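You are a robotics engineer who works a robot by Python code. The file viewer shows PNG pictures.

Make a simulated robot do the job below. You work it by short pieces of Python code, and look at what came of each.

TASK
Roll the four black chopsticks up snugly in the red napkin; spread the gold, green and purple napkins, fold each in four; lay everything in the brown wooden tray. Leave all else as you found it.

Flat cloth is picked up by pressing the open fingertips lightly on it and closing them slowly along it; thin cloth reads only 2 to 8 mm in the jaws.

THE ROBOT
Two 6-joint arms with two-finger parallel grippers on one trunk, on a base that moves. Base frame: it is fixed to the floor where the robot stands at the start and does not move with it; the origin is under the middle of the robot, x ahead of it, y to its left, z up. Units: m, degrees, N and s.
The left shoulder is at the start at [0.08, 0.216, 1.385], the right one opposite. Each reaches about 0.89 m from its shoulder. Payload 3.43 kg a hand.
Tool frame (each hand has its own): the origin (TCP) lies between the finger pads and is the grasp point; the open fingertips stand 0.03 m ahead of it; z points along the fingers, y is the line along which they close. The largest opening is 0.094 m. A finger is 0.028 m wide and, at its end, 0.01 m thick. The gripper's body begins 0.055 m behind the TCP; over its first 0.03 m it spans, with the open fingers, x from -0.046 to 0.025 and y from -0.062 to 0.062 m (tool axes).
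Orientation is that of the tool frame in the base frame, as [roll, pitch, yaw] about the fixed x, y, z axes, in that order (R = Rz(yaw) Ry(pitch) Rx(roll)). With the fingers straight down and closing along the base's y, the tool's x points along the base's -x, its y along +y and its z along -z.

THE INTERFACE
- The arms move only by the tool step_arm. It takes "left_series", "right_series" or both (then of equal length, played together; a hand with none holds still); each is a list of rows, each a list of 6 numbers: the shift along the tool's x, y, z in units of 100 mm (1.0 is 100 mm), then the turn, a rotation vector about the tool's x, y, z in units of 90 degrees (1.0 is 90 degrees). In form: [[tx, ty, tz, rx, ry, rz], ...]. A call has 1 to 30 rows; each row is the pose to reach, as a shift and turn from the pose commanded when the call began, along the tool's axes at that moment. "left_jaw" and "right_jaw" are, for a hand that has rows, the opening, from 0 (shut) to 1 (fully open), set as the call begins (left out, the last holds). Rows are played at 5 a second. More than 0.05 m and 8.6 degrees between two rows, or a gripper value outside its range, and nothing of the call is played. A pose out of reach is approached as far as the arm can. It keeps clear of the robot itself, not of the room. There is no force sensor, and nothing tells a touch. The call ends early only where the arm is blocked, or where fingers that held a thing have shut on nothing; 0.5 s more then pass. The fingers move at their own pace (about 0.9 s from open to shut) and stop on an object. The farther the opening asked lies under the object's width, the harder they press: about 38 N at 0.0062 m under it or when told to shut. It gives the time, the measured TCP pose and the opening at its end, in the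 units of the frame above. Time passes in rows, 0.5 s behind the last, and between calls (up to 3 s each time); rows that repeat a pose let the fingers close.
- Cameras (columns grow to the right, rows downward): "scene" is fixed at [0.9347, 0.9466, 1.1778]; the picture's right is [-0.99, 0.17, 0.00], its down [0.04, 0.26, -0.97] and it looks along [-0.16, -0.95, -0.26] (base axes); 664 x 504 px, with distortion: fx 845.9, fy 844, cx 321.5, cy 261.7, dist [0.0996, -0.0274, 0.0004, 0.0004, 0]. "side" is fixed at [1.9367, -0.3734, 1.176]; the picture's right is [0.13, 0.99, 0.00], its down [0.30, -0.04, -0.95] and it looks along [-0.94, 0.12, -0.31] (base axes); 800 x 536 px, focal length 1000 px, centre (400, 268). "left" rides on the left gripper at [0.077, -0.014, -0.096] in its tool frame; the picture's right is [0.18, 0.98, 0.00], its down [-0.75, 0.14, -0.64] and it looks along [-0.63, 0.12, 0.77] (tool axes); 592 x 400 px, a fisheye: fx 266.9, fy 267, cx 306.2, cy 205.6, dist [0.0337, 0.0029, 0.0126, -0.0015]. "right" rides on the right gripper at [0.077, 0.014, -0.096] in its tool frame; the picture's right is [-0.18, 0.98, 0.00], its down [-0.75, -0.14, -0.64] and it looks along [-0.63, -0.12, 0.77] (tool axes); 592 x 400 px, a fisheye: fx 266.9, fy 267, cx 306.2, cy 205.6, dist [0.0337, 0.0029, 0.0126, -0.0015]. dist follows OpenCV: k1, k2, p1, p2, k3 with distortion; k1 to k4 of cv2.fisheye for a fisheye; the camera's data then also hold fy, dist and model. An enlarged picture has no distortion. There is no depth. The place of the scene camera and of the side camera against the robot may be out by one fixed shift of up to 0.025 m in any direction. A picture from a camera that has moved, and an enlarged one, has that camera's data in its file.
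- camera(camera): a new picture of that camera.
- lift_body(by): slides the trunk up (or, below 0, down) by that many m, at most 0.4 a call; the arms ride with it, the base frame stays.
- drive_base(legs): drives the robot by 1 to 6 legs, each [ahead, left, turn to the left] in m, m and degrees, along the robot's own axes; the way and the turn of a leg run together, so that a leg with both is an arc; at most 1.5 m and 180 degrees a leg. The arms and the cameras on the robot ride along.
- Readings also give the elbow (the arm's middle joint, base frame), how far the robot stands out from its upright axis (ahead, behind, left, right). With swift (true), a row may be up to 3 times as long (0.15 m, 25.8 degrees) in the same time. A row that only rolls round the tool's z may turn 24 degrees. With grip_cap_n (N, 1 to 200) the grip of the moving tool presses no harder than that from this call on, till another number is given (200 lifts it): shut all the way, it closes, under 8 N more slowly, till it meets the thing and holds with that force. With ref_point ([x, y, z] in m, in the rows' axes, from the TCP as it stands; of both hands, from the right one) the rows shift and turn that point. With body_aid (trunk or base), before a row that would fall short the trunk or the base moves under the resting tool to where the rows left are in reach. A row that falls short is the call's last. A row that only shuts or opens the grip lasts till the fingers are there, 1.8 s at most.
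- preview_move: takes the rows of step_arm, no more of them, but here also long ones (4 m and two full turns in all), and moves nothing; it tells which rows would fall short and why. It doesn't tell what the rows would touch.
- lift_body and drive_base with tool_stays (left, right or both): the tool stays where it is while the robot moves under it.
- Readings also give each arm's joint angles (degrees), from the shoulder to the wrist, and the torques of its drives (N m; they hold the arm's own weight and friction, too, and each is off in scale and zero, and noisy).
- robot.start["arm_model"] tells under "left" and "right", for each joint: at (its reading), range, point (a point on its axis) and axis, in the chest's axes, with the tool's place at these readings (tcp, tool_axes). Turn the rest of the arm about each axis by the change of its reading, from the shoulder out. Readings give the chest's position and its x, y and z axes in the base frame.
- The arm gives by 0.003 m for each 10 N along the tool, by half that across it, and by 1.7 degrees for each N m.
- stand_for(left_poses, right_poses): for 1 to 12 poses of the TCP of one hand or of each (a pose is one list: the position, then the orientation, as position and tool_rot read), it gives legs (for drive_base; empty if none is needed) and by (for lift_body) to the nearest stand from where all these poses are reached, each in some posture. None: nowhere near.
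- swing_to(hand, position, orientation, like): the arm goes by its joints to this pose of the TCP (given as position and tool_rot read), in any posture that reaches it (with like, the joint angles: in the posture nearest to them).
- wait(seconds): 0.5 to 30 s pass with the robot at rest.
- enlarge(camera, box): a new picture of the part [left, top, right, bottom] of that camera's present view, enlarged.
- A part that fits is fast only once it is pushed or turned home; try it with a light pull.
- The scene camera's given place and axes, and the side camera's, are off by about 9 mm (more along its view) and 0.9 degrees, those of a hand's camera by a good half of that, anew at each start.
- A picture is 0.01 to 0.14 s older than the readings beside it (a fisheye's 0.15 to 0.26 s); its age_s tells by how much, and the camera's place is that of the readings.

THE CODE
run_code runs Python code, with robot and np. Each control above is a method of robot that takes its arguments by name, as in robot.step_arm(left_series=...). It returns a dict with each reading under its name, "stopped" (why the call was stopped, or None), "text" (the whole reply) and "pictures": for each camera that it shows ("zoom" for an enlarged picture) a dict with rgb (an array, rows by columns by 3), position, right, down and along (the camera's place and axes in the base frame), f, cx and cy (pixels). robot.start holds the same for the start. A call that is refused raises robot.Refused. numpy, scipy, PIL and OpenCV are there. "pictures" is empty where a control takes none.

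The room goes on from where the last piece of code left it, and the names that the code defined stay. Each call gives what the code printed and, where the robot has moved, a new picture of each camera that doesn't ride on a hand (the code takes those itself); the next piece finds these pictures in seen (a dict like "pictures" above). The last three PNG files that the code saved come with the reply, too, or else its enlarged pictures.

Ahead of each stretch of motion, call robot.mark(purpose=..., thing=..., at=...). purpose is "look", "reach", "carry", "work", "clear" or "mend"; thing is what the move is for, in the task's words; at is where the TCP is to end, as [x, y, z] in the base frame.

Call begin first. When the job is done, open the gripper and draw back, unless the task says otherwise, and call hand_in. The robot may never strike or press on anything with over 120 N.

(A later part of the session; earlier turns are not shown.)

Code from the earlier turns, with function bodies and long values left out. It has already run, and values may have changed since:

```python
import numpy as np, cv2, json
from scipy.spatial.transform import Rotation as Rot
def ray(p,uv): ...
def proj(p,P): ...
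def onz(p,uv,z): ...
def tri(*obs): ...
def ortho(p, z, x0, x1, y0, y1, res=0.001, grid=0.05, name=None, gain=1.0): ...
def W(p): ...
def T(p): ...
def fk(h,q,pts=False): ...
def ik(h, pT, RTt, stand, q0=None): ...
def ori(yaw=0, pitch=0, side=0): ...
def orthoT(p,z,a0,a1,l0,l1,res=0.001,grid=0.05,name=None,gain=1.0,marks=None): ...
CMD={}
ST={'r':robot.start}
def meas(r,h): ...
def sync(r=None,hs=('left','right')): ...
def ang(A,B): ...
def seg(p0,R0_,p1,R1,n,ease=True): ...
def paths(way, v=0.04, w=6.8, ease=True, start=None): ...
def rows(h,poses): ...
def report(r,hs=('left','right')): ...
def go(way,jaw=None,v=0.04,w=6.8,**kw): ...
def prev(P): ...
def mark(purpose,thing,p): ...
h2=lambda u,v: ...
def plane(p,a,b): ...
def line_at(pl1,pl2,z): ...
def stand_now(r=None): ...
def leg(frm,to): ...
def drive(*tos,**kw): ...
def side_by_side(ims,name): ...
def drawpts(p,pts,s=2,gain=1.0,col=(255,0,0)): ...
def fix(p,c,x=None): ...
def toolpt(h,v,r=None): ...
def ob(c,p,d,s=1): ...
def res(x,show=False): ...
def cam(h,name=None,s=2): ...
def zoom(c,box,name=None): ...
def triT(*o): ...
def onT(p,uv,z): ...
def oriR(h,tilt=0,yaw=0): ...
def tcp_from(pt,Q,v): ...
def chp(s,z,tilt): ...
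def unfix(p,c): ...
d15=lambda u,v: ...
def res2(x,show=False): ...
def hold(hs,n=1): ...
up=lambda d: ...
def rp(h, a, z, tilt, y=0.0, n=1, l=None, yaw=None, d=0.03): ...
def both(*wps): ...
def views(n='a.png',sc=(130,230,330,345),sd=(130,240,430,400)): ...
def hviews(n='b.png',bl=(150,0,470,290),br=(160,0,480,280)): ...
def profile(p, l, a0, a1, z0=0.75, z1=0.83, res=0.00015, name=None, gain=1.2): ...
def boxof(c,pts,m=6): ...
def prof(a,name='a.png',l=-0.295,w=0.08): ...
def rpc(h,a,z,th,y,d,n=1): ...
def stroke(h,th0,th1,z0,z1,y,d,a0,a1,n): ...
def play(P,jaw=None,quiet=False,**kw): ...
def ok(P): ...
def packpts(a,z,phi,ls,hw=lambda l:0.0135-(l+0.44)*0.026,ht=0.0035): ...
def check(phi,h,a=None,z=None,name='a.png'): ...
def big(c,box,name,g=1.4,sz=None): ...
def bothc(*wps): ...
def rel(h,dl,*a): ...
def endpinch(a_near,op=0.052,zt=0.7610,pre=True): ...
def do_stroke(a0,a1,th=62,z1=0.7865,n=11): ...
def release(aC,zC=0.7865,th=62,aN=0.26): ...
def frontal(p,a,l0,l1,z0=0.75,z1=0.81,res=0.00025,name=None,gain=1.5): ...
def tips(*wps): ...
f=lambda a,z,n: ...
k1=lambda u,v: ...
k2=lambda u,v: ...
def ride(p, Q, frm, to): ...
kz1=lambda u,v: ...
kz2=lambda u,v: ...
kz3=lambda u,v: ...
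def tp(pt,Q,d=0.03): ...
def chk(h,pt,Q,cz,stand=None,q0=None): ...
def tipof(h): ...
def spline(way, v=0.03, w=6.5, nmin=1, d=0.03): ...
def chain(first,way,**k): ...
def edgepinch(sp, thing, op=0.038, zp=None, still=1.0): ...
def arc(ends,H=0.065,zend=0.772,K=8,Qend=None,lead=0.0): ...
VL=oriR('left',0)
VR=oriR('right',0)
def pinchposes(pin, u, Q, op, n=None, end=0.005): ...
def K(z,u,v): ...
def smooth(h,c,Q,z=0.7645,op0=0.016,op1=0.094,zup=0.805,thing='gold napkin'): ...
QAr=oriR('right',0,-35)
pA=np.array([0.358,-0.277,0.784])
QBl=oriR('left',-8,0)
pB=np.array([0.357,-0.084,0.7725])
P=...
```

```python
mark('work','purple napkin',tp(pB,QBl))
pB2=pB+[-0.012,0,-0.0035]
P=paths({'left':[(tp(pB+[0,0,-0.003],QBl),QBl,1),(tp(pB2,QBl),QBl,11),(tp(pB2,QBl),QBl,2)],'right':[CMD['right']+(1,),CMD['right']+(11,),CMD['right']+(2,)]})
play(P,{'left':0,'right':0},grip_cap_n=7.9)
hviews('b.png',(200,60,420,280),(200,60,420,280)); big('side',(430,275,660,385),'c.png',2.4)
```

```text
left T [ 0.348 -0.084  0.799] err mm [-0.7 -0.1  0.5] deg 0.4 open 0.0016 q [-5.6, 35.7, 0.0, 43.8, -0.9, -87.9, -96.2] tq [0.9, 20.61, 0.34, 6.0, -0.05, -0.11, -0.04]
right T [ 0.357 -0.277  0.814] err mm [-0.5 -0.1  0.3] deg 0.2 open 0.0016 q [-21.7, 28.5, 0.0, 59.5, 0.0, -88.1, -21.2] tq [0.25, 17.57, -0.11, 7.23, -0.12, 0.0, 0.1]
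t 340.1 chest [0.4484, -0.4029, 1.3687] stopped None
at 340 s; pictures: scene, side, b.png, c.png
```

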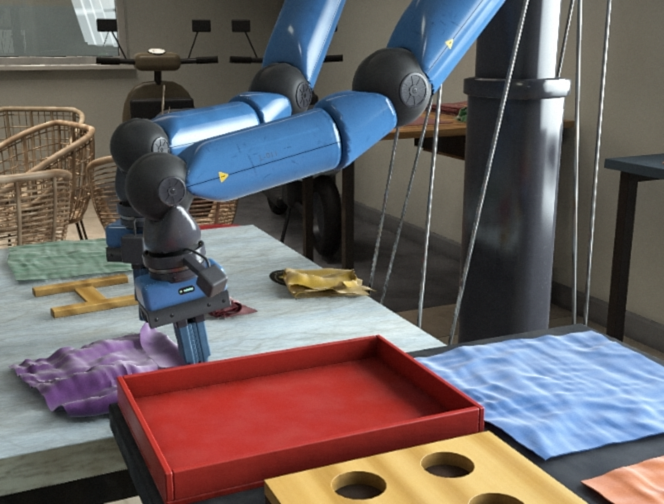

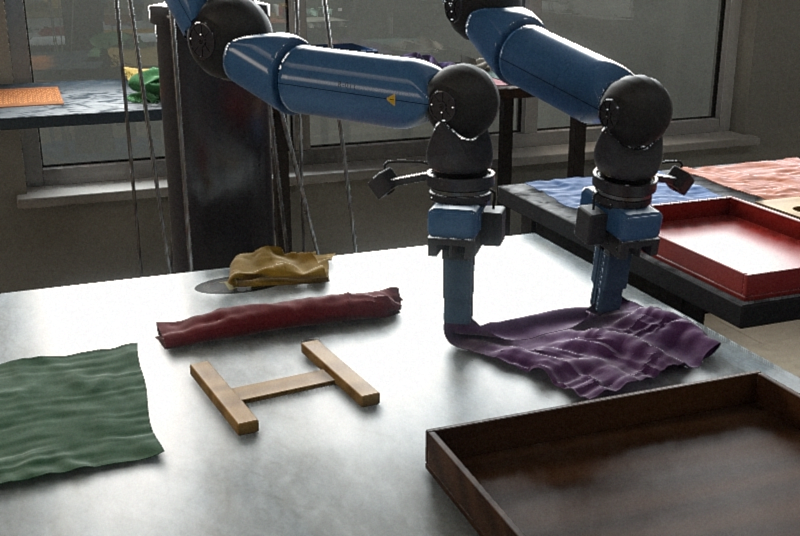

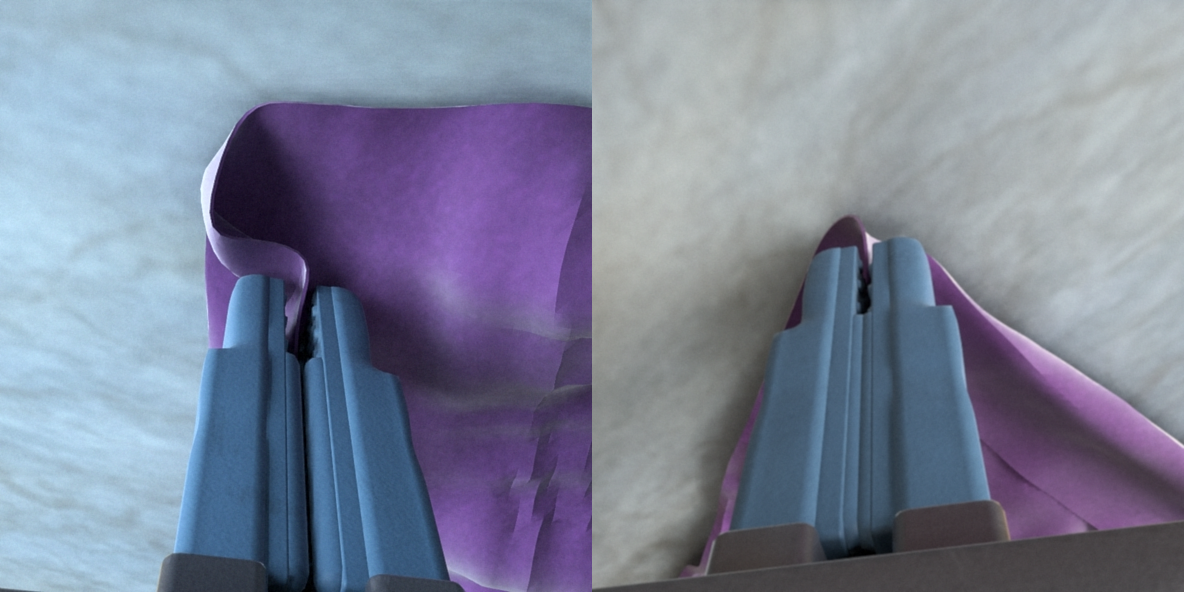

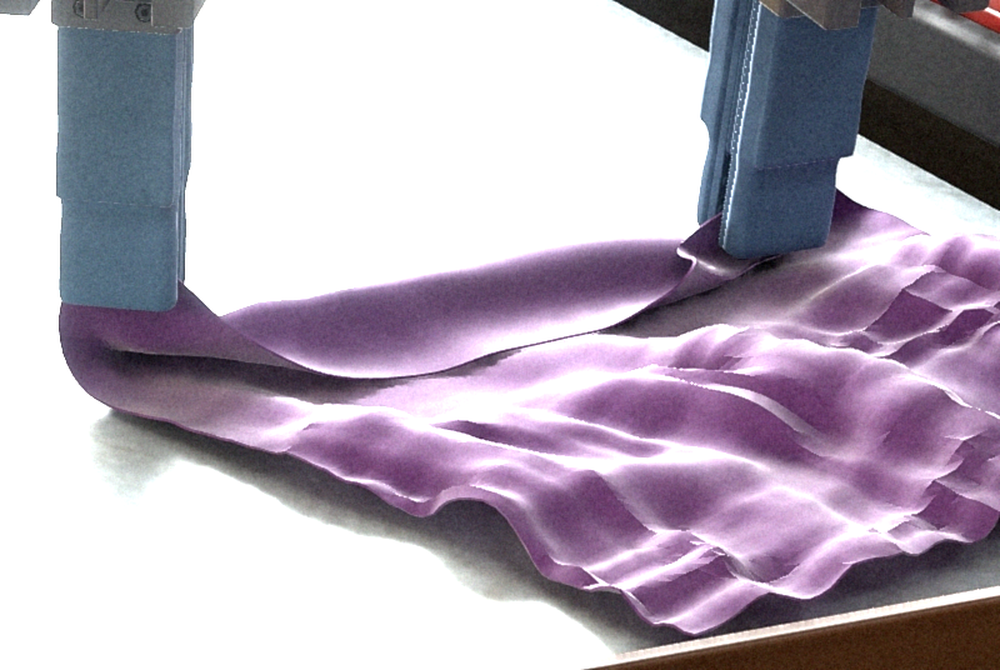

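```python
HL=lambda t:ori(-55,t); HR=lambda t:ori(55,t)
mark('work','purple napkin',(0.26,-0.04,1.06))
P=spline({'left':[((0.335,-0.072,0.82),ori(-80,0)),((0.27,-0.040,0.935),HL(20))],'right':[((0.34,-0.274,0.825),ori(55,2)),((0.27,-0.264,0.935),HR(20))]}); ok(P); play(P,{'left':0,'right':0},grip_cap_n=16)
r=robot.lift_body(by=0.096); ST['r']=r
for h in CMD: CMD[h]=(CMD[h][0]+[0,0,r['chest position'][2]-1.3687],CMD[h][1])
report(r,('left','right'))
views('c.png',(60,80,360,400),(380,40,720,370))
```

```text
left T [ 0.26  -0.041  0.964] err mm [-0.2 -0.8  1.2] deg 0.5 open 0.0016 q [4.4, 7.7, 0.0, 115.5, 5.9, -104.2, -68.8] tq [0.82, 11.97, 0.53, 6.86, 0.05, 0.54, 0.05]
right T [ 0.259 -0.264  0.965] err mm [-0.8  0.3  1.4] deg 0.3 open 0.0016 q [-36.8, 12.1, 0.0, 109.6, -15.5, -107.5, -12.5] tq [0.13, 12.22, -0.18, 6.81, -0.51, 0.4, 0.09]
t 342.4 chest [0.4483, -0.4031, 1.3687] stopped None
left T [ 0.26  -0.041  1.06 ] err mm [ 0.4 -0.5  0.3] deg 0.4 open 0.0016 q [4.4, 7.7, 0.0, 115.3, 5.9, -104.0, -68.9] tq [0.91, 12.61, 0.33, 6.92, 0.0, 0.37, 0.06]
right T [ 0.26  -0.264  1.06 ] err mm [-0.1  0.2 -0.1] deg 0.2 open 0.0016 q [-36.7, 12.1, 0.0, 109.3, -15.4, -107.3, -12.5] tq [0.52, 12.69, 0.01, 7.15, -0.51, 0.16, 0.01]
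t 344.2 chest [0.4485, -0.4029, 1.4654] stopped None
at 345 s; pictures: scene, side, c.png
```

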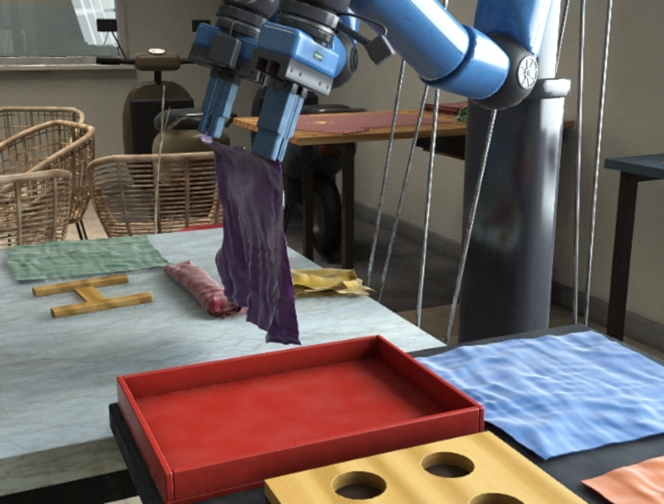

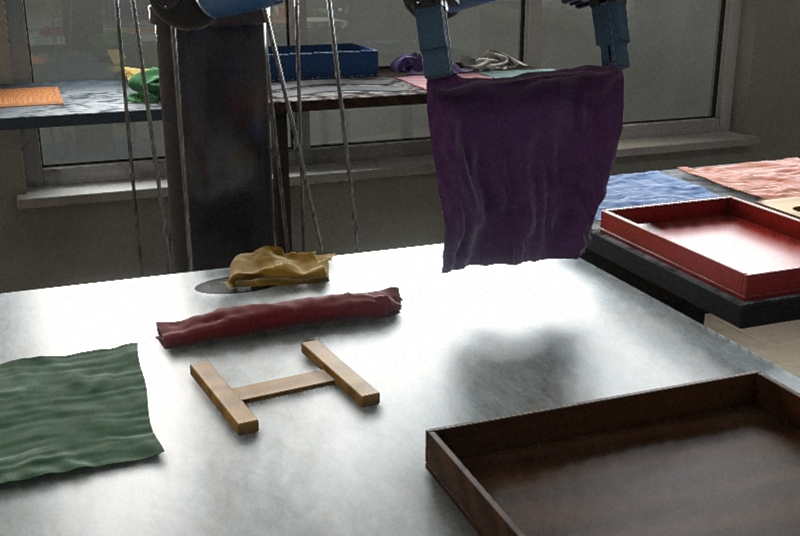

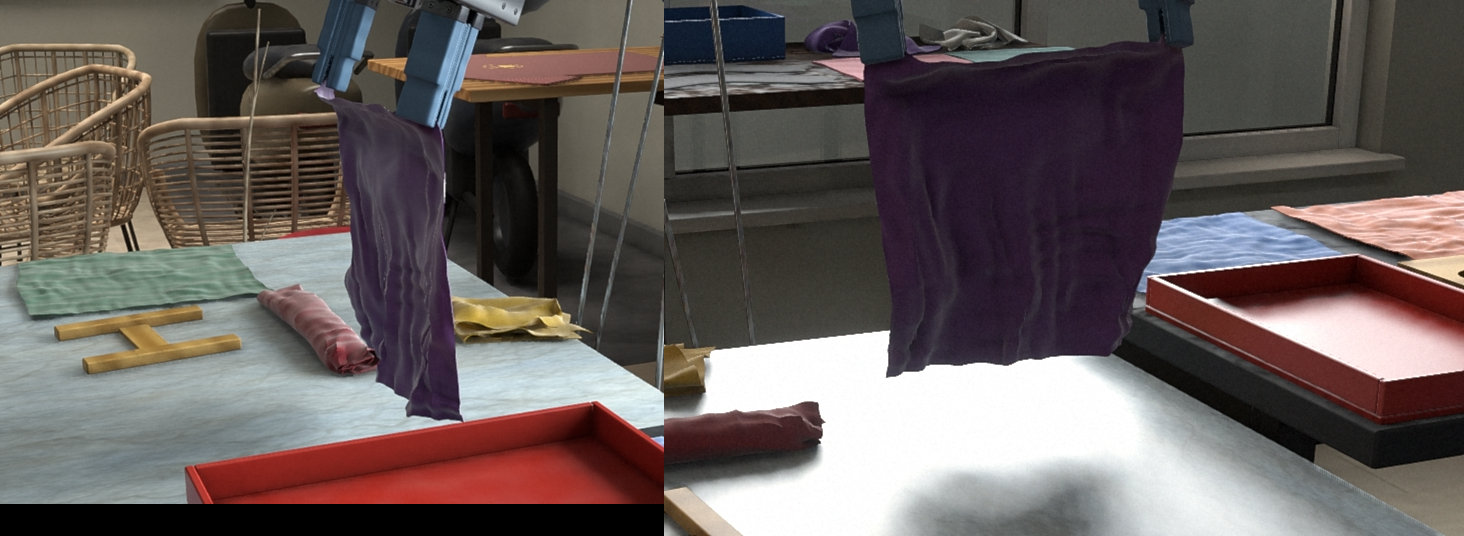

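```python
wp=[(0.16,1.03,20),(0.088,1.024,20),(0.094,1.008,20),(0.135,0.978,18),(0.23,0.885,13),(0.30,0.80,8),(0.335,0.771,6)]
way={'left':[((a,-0.036,z),HL(t)) for a,z,t in wp],'right':[((a,-0.267,z),HR(t)) for a,z,t in wp]}
P1=spline({h:way[h][:2] for h in way},v=0.026)
P=chain({h:P1[h] for h in P1},{h:way[h][2:] for h in way},v=0.022); print(len(P['left'])); 
mark('work','purple napkin',(0.335,-0.036,0.80)); ok(P); play(P)
zd=big('side',(360,205,700,350),'a.png',2.2); zs=big('scene',(150,265,420,390),'b.png',1.3); hviews('c.png',(100,0,500,300),(100,0,500,300))
```

```text
30
Traceback (most recent call last):
  File "code127", line 5, in <module>
    mark('work','purple napkin',(0.335,-0.036,0.80)); ok(P); play(P)
                                                      ~~^^^
  File "code37", line 20, in ok
    if 'every row is in reach' not in t: raise RuntimeError(t)
                                         ^^^^^^^^^^^^^^^^^^^^^
RuntimeError: right hand would fall short: row 9, 10, 11 (row 9: the arm would meet the robot's body; short by 0.015 m and 0.0 degrees; another posture of the arm reaches the last pose; with body_aid the robot looks for a place from which the rows are in reach)
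at 345 s; pictures: scene, side
```

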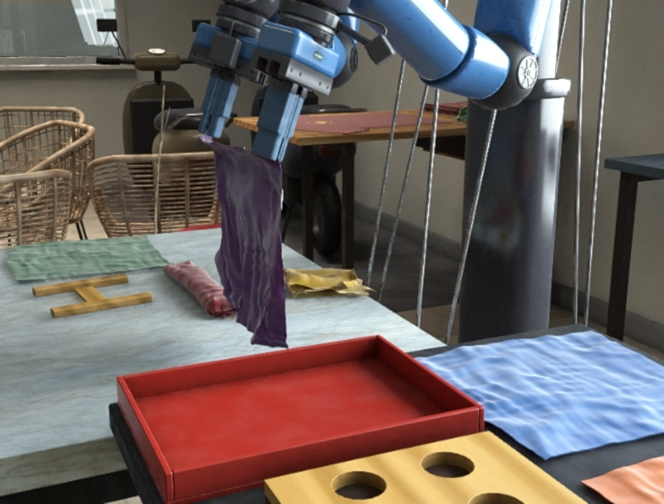

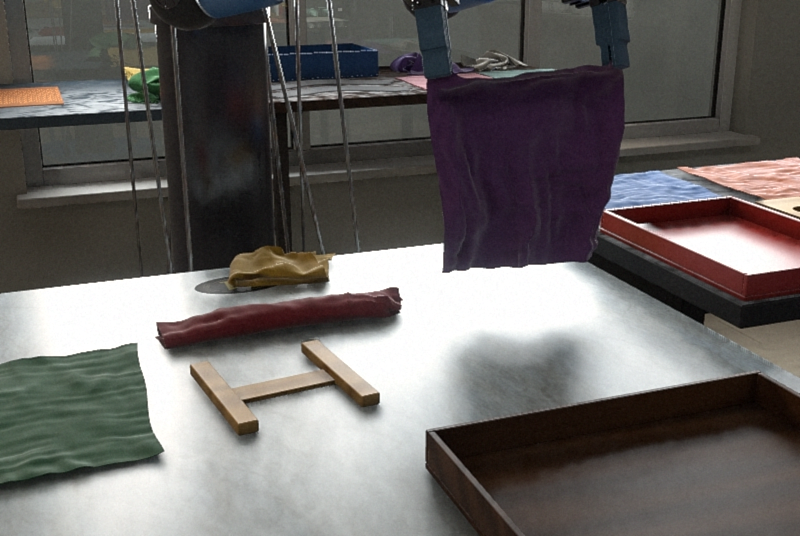

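```python
wp=[(0.17,1.03,19),(0.108,1.022,17),(0.113,1.007,17),(0.152,0.978,17),(0.245,0.885,14),(0.315,0.80,11),(0.348,0.772,9)]
way={'left':[((a,-0.036,z),HL(t)) for a,z,t in wp],'right':[((a,-0.267,z),HR(t)) for a,z,t in wp]}
P1=spline({h:way[h][:2] for h in way},v=0.019)
P=chain({h:P1[h] for h in P1},{h:way[h][2:] for h in way},v=0.023); print(len(P['left'])); 
mark('work','purple napkin',(0.345,-0.036,0.80)); ok(P); play(P)
zd=big('side',(360,205,700,350),'a.png',2.2); zs=big('scene',(150,265,420,390),'b.png',1.3); hviews('c.png',(100,0,500,300),(100,0,500,300))
```

```text
30
Traceback (most recent call last):
  File "code128", line 5, in <module>
    mark('work','purple napkin',(0.345,-0.036,0.80)); ok(P); play(P)
                                                      ~~^^^
  File "code37", line 20, in ok
    if 'every row is in reach' not in t: raise RuntimeError(t)
                                         ^^^^^^^^^^^^^^^^^^^^^
RuntimeError: right hand would fall short: row 11 (row 11: joint 5 at its end (1 is at the shoulder); short by 0.01 m and 1.0 degrees; another posture of the arm reaches the last pose; with body_aid the robot looks for a place from which the rows are in reach)
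at 345 s; pictures: scene, side
```

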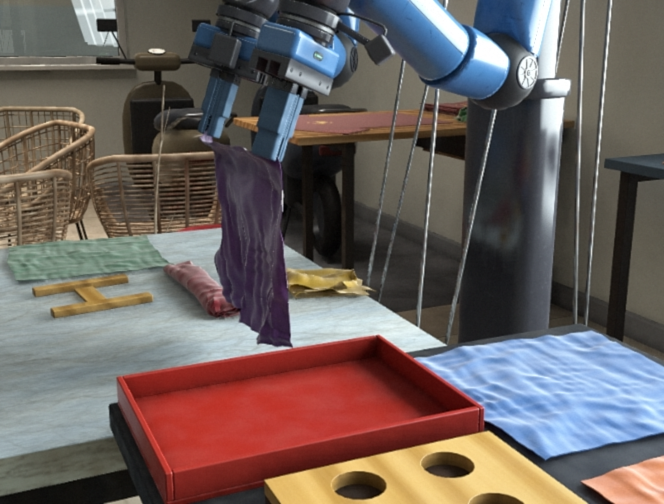

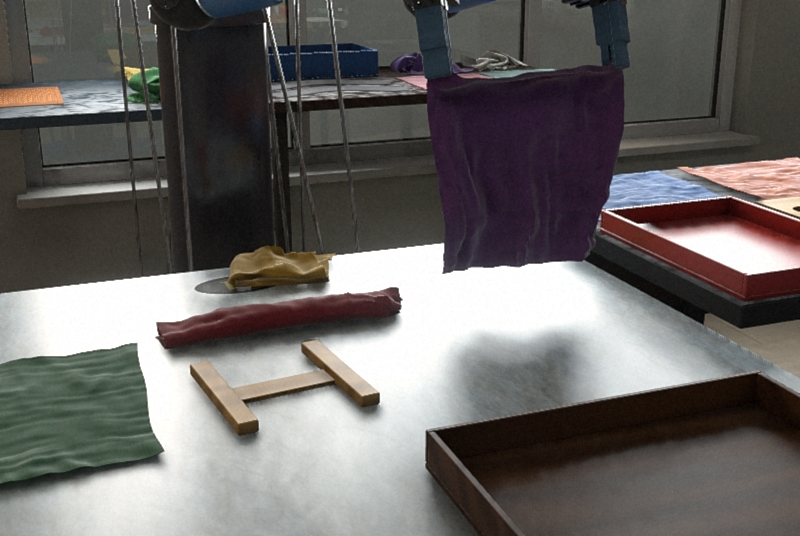

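```python
way={'left':[((a,-0.036,z),HL(t)) for a,z,t in wp],'right':[((a,-0.267,z),ori(55,t,s)) for (a,z,t),s in zip(wp,(6,8,8,8,5,3,2))]}
P1=spline({h:way[h][:2] for h in way},v=0.019)
P=chain({h:P1[h] for h in P1},{h:way[h][2:] for h in way},v=0.023); print(len(P['left'])); 
ok(P); play(P)
zd=big('side',(360,205,700,350),'a.png',2.2); zs=big('scene',(150,265,420,390),'b.png',1.3); hviews('c.png',(100,0,500,300),(100,0,500,300))
```

```text
30
left T [ 0.343 -0.037  0.802] err mm [-0.4 -0.8  0.7] deg 0.2 open 0.0016 q [0.8, 30.8, 0.0, 34.2, 2.4, -56.3, -68.9] tq [2.33, 19.07, 0.17, 5.94, -0.41, 0.38, 0.0]
right T [ 0.342 -0.267  0.802] err mm [-1.   1.   0.5] deg 0.2 open 0.0016 q [-25.1, 29.2, 0.0, 36.9, -4.3, -57.8, -15.5] tq [1.45, 15.52, 0.16, 5.62, -0.66, -0.2, 0.1]
t 353.5 chest [0.4482, -0.4031, 1.4654] stopped None
at 354 s; pictures: scene, side, a.png, b.png, c.png
```

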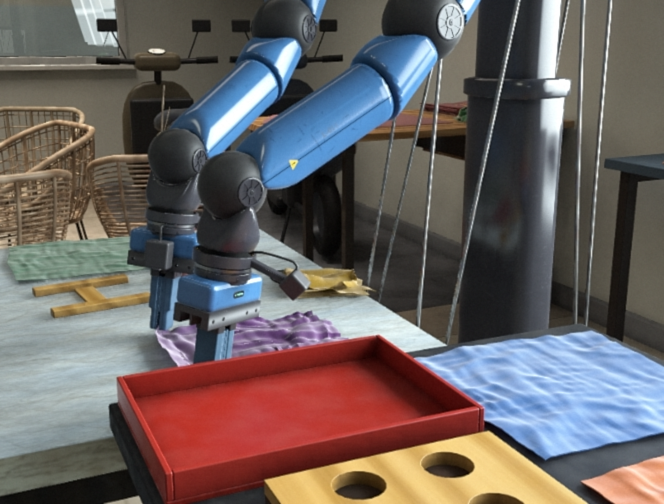

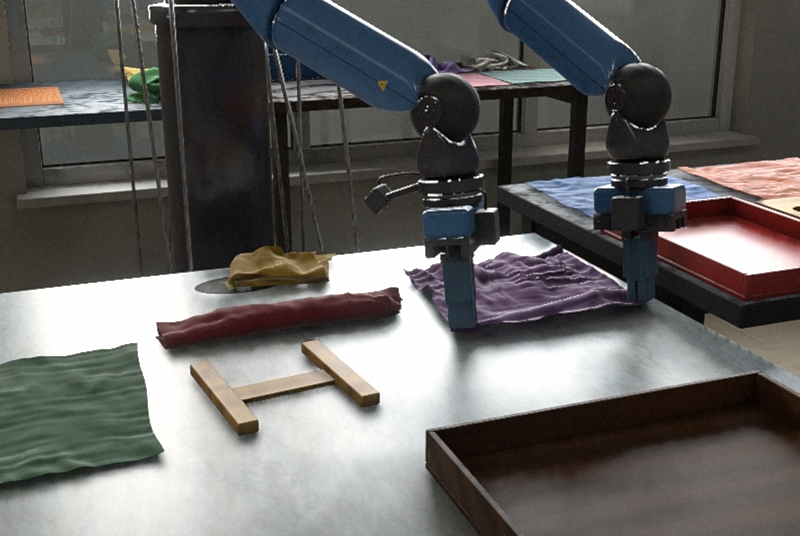

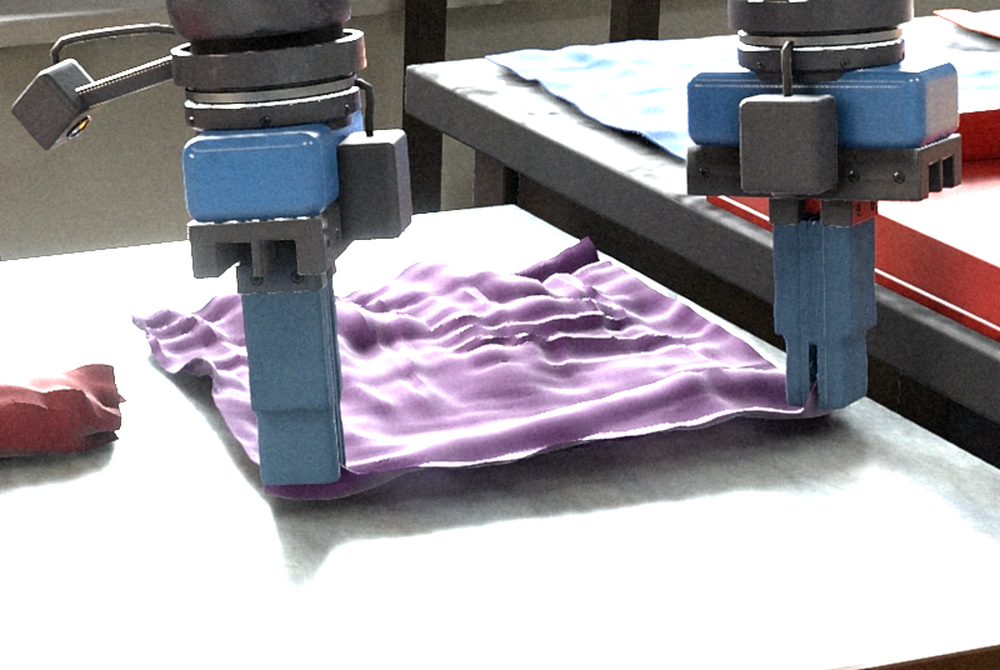

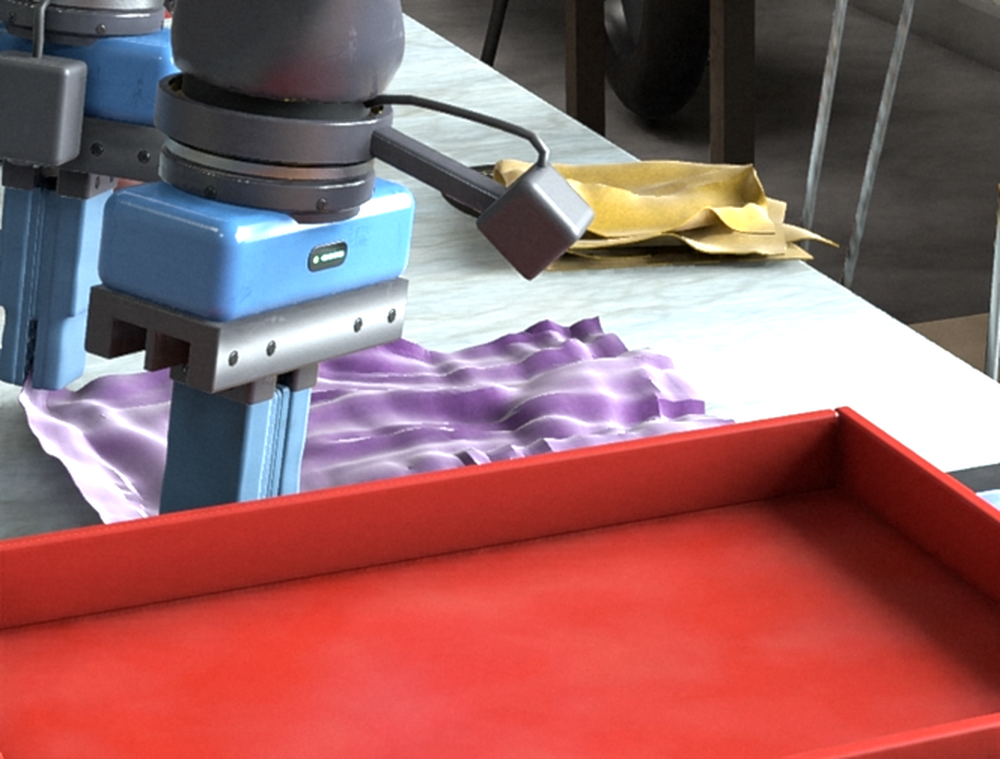

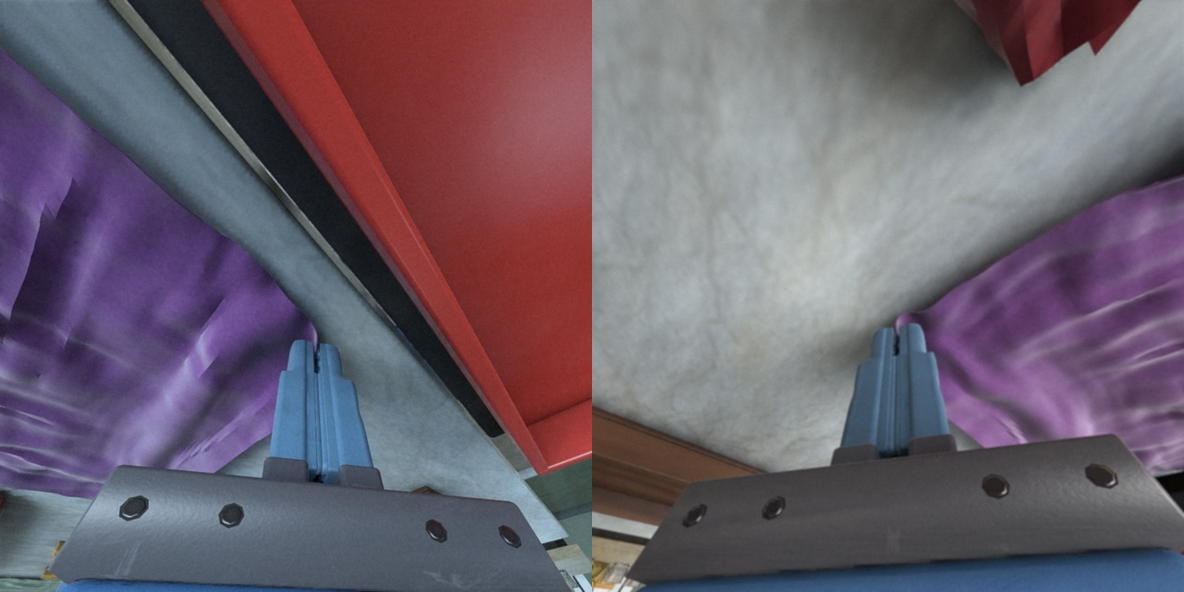

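```python
pl=cam('left'); pr=cam('right')
I1=orthoT(zd,0.763,0.04,0.40,-0.32,0.02,res=0.0007,grid=0.05,gain=2); I2=orthoT(pl,0.763,0.04,0.40,-0.32,0.02,res=0.0007,grid=0.05,gain=1.3); I3=orthoT(pr,0.763,0.04,0.40,-0.32,0.02,res=0.0007,grid=0.05,gain=1.3)
side_by_side([np.array(I1),np.array(I2),np.array(I3)],'a.png')
print('C',triT(K(zd,132,317),K(zs,598,317)))
print('D',onT(zd,[K(zd,588,238)[1]],0.778),onT(zd,[K(zd,600,262)[1]],0.763))
```

```text
C (array([ 0.13 , -0.248,  0.769]), [0.002, 0.002])
D [[ 0.129 -0.018  0.778]] [[ 0.122 -0.007  0.763]]
at 354 s; pictures: a.png
```

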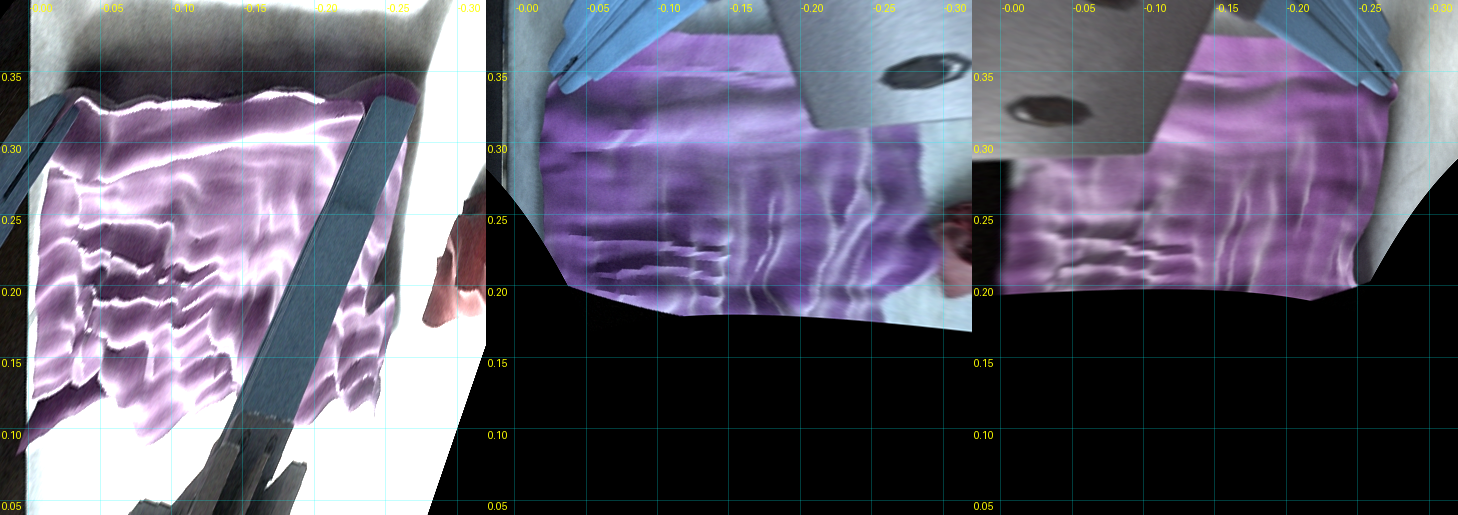

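```python
mark('clear','purple napkin',(0.30,-0.05,0.84))
tl,tr=tipof('left'),tipof('right'); QL,QR=CMD['left'][1],CMD['right'][1]
P=chain(hold(('left','right'),2),{'left':[(tl+[0.008,0.004,0.0],QL),(tl+[0.010,0.004,0.022],QL),((0.29,-0.06,0.81),ori(-75,3)),((0.205,-0.072,0.795),VL)],
                                  'right':[(tr+[0.008,-0.005,0.0],QR),(tr+[0.010,-0.005,0.022],QR),((0.29,-0.225,0.81),ori(75,3)),((0.205,-0.198,0.795),VR)]},v=0.022)
ok(P); play(P,{'left':0.018,'right':0.018})
pl=cam('left'); pr=cam('right'); zd=big('side',(360,205,700,350),'b.png',2.2)
I2=orthoT(pl,0.763,0.04,0.42,-0.32,0.02,res=0.0006,grid=0.05,gain=1.3); I3=orthoT(pr,0.763,0.04,0.42,-0.32,0.02,res=0.0006,grid=0.05,gain=1.3)
side_by_side([np.array(I2),np.array(I3)],'a.png')
```

```text
left T [ 0.204 -0.073  0.826] err mm [-0.9 -1.4  0.9] deg 0.1 open 0.0176 q [-1.1, 4.6, 0.0, 78.2, -0.1, -82.8, -100.9] tq [0.35, 11.36, 0.29, 6.24, -0.03, -0.06, 0.04]
right T [ 0.204 -0.198  0.825] err mm [-0.5  0.1  0.3] deg 0.5 open 0.0176 q [-40.6, 20.7, 0.0, 56.0, 0.4, -76.7, -36.9] tq [0.66, 15.55, 0.07, 6.39, -0.04, -0.01, 0.03]
t 357.1 chest [0.4485, -0.4031, 1.4654] stopped None
at 357 s; pictures: scene, side, b.png, a.png
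```

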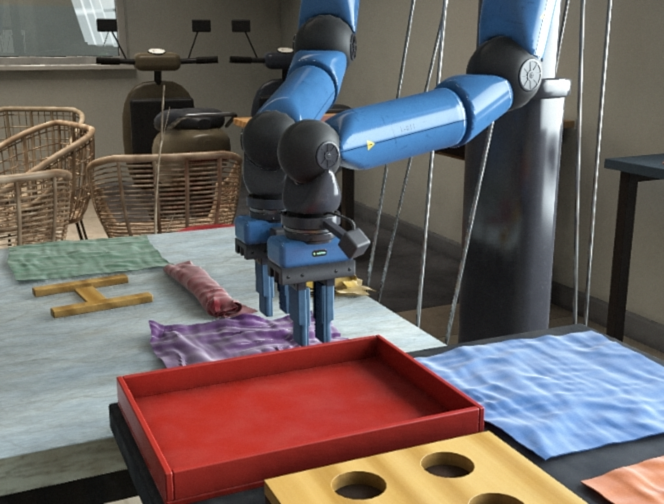

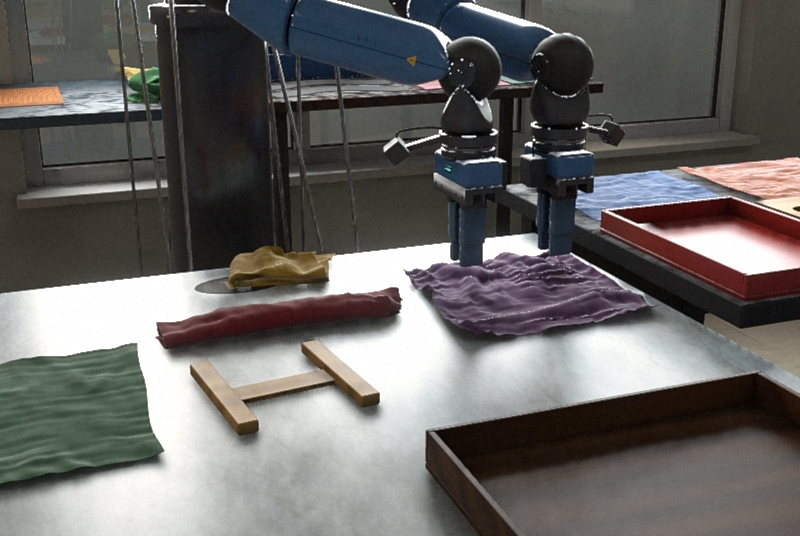

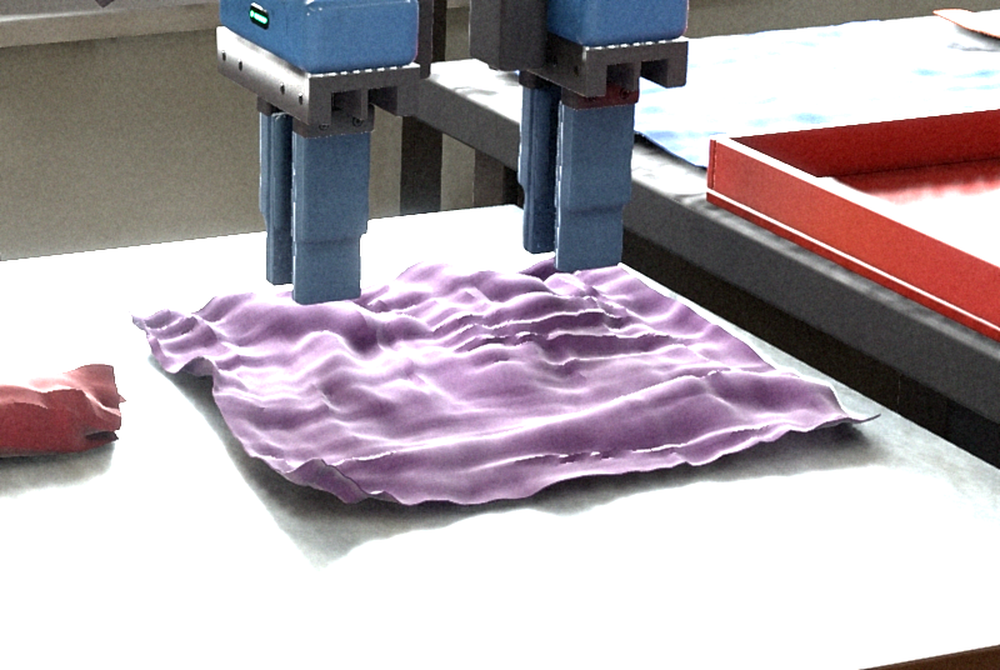

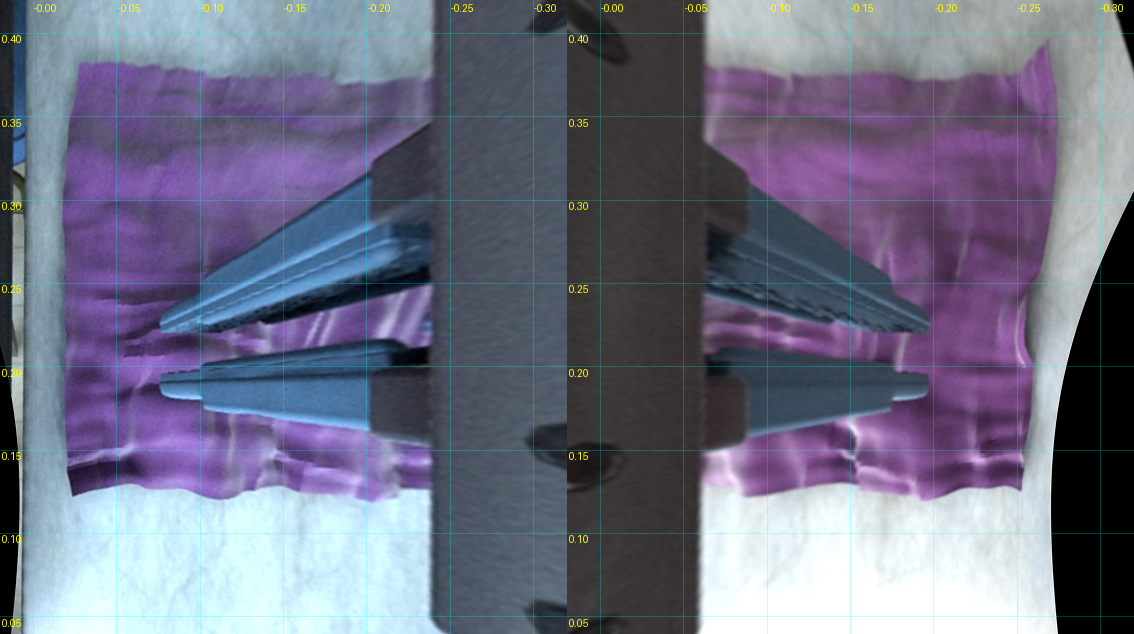

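```python
mark('work','purple napkin',(0.195,-0.04,0.79))
zc=0.7598
P=paths({'left':[(tp((0.20,-0.072,0.768),VL),VL,2),(tp((0.20,-0.072,zc),VL),VL,2)],'right':[(tp((0.20,-0.198,0.768),VR),VR,2),(tp((0.20,-0.198,zc),VR),VR,2)]}); ok(P); play(P)
P=paths({'left':[(tp((0.195,-0.052,zc),VL),VL,6)],'right':[(tp((0.195,-0.222,zc),VR),VR,6)]}); ok(P); play(P,{'left':0.09,'right':0.09})
pl=cam('left'); pr=cam('right'); zd=big('side',(360,205,700,350),'b.png',2.2)
I2=orthoT(pl,0.762,0.04,0.42,-0.32,0.02,res=0.0006,grid=0.05,gain=1.3); I3=orthoT(pr,0.762,0.04,0.42,-0.32,0.02,res=0.0006,grid=0.05,gain=1.3)
side_by_side([np.array(I2),np.array(I3)],'a.png')
```

```text
left T [ 0.2   -0.073  0.791] err mm [-0.3 -0.9  1.5] deg 0.2 open 0.0176 q [-0.9, 5.7, 0.0, 70.4, -0.1, -76.1, -101.1] tq [0.98, 9.88, 0.21, 5.93, -0.12, 0.06, -0.05]
right T [ 0.199 -0.198  0.791] err mm [-0.6  0.4  1.2] deg 0.7 open 0.0176 q [-41.1, 23.6, 0.0, 44.6, 0.4, -68.2, -36.5] tq [-0.5, 14.83, -0.11, 6.49, -0.09, 0.13, 0.11]
t 358.2 chest [0.4483, -0.4031, 1.4655] stopped None
left T [ 0.194 -0.053  0.791] err mm [-0.6 -1.2  1.5] deg 0.4 open 0.0896 q [2.4, 5.6, 0.0, 70.5, 0.1, -76.1, -104.1] tq [1.18, 9.25, 0.2, 5.2, -0.34, 0.08, -0.05]
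right T [ 0.194 -0.222  0.791] err mm [-0.9  0.5  1.4] deg 0.6 open 0.0896 q [-39.8, 18.3, 0.0, 53.1, 0.4, -71.1, -37.8] tq [0.49, 13.93, 0.25, 5.64, -0.18, -0.01, 0.06]
t 359.7 chest [0.4482, -0.4035, 1.4654] stopped None
at 360 s; pictures: scene, side, b.png, a.png
```

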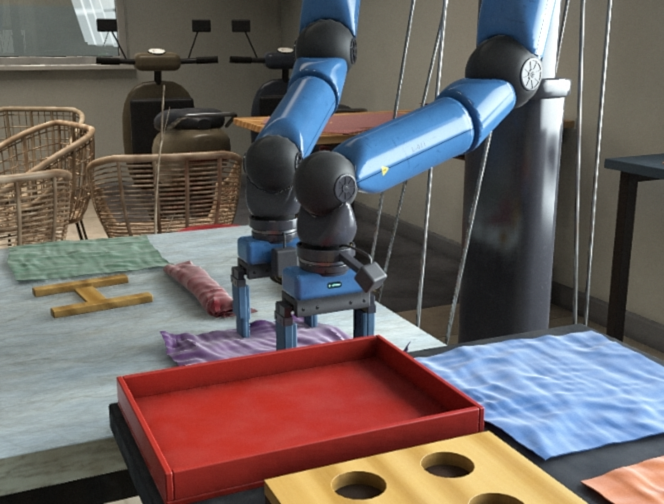

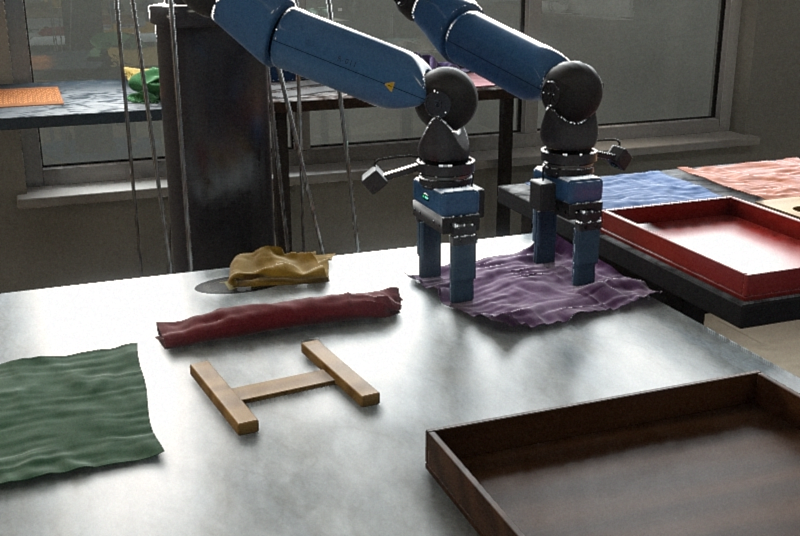

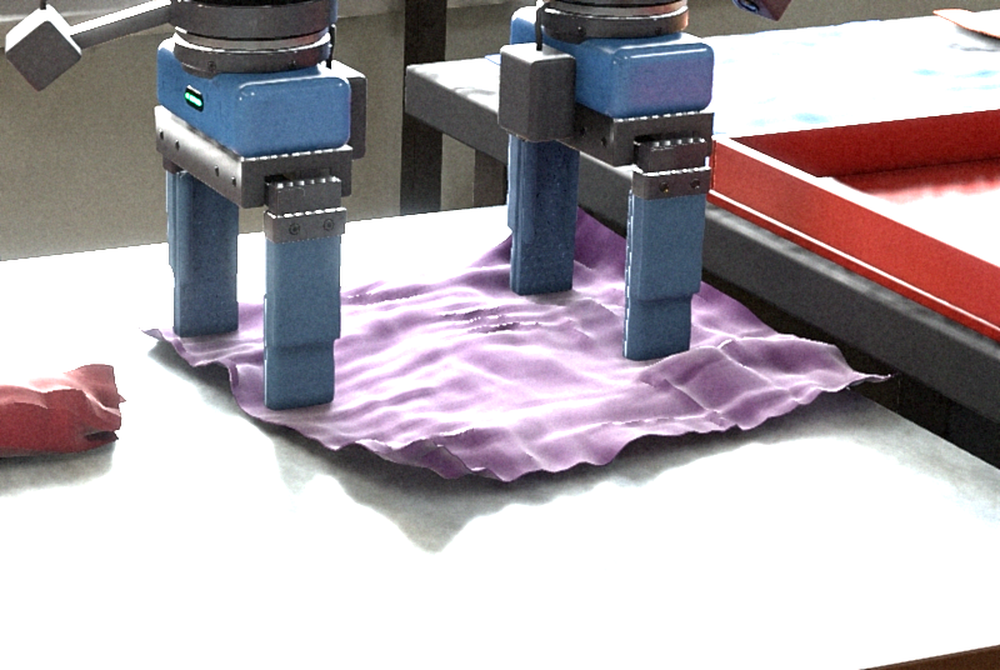

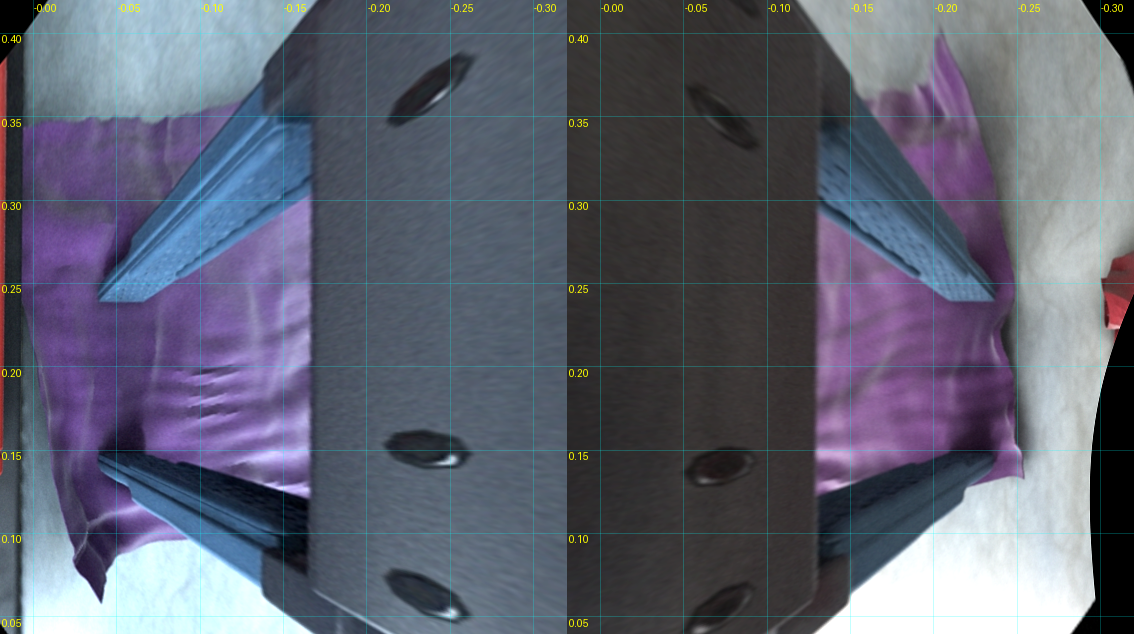

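```python
def rigid(hs,c0,c1,yaw,z,n):
    out={}
    for h in hs:
        t=tipof(h); Q=CMD[h][1]; out[h]=[(tp((t[0],t[1],z),Q),Q)]
        for i in range(1,n+1):
            s=i/n; s=0.5*s+0.5*(3*s*s-2*s**3); Rz=Rot.from_euler('z',yaw*s,degrees=True).as_matrix()
            p=Rz@np.array([t[0]-c0[0],t[1]-c0[1],0])+np.array([c0[0]+(c1[0]-c0[0])*s,c0[1]+(c1[1]-c0[1])*s,z])
            out[h].append((tp(p,Rz@Q),Rz@Q))
    return out
P=rigid(('left','right'),(0.236,-0.116),(0.172,-0.148),-10,0.7588,7); mark('work','purple napkin',P['left'][-1][0]); ok(P); play(P)
mark('reach','purple napkin',(0.275,-0.04,0.835))
tl,tr=tipof('left'),tipof('right')
P=spline({'left':[(tl+[0,0,0.025],CMD['left'][1]),((0.255,-0.05,0.812),VL)],'right':[(tr+[0,0,0.025],CMD['right'][1]),((0.255,-0.245,0.812),VR)]},v=0.025); ok(P)
play({h:P[h][:2] for h in P},quiet=True); play({h:P[h][2:] for h in P},{'left':0.04,'right':0.04})
pl=cam('left'); pr=cam('right'); zd=big('side',(360,205,700,350),'b.png',2.2)
I2=orthoT(pl,0.762,0.02,0.36,-0.32,0.02,res=0.0005,grid=0.02,gain=1.3); I3=orthoT(pr,0.762,0.02,0.36,-0.32,0.02,res=0.0005,grid=0.02,gain=1.3)
side_by_side([np.array(I2),np.array(I3)],'a.png')
```

```text
left T [ 0.142 -0.079  0.791] err mm [-0.9 -1.1  2.5] deg 0.2 open 0.0896 q [0.2, -3.8, 0.0, 81.3, 0.1, -77.4, -112.3] tq [0.46, 6.55, 0.26, 5.17, -0.14, -0.13, -0.06]
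right T [ 0.113 -0.244  0.791] err mm [-0.4  1.   2.1] deg 0.2 open 0.0896 q [-47.6, 5.9, 0.0, 70.0, 0.1, -75.8, -20.3] tq [0.14, 7.98, 0.08, 5.32, -0.02, -0.21, 0.08]
t 361.8 chest [0.4481, -0.4034, 1.4655] stopped None
left T [ 0.254 -0.051  0.843] err mm [-1.1 -0.8  1.1] deg 0.3 open 0.0536 q [0.5, 13.4, 0.0, 70.0, -0.2, -83.5, -102.4] tq [0.91, 14.02, 0.55, 6.55, 0.04, -0.04, -0.02]
right T [ 0.255 -0.245  0.843] err mm [-0.2  0.1  0.9] deg 0.2 open 0.0544 q [-32.2, 19.3, 0.0, 61.3, 0.0, -80.9, -45.6] tq [-0.04, 14.45, -0.03, 7.12, -0.21, 0.1, 0.11]
t 364.9 chest [0.4478, -0.4033, 1.4654] stopped None
at 365 s; pictures: scene, side, b.png, a.png
```

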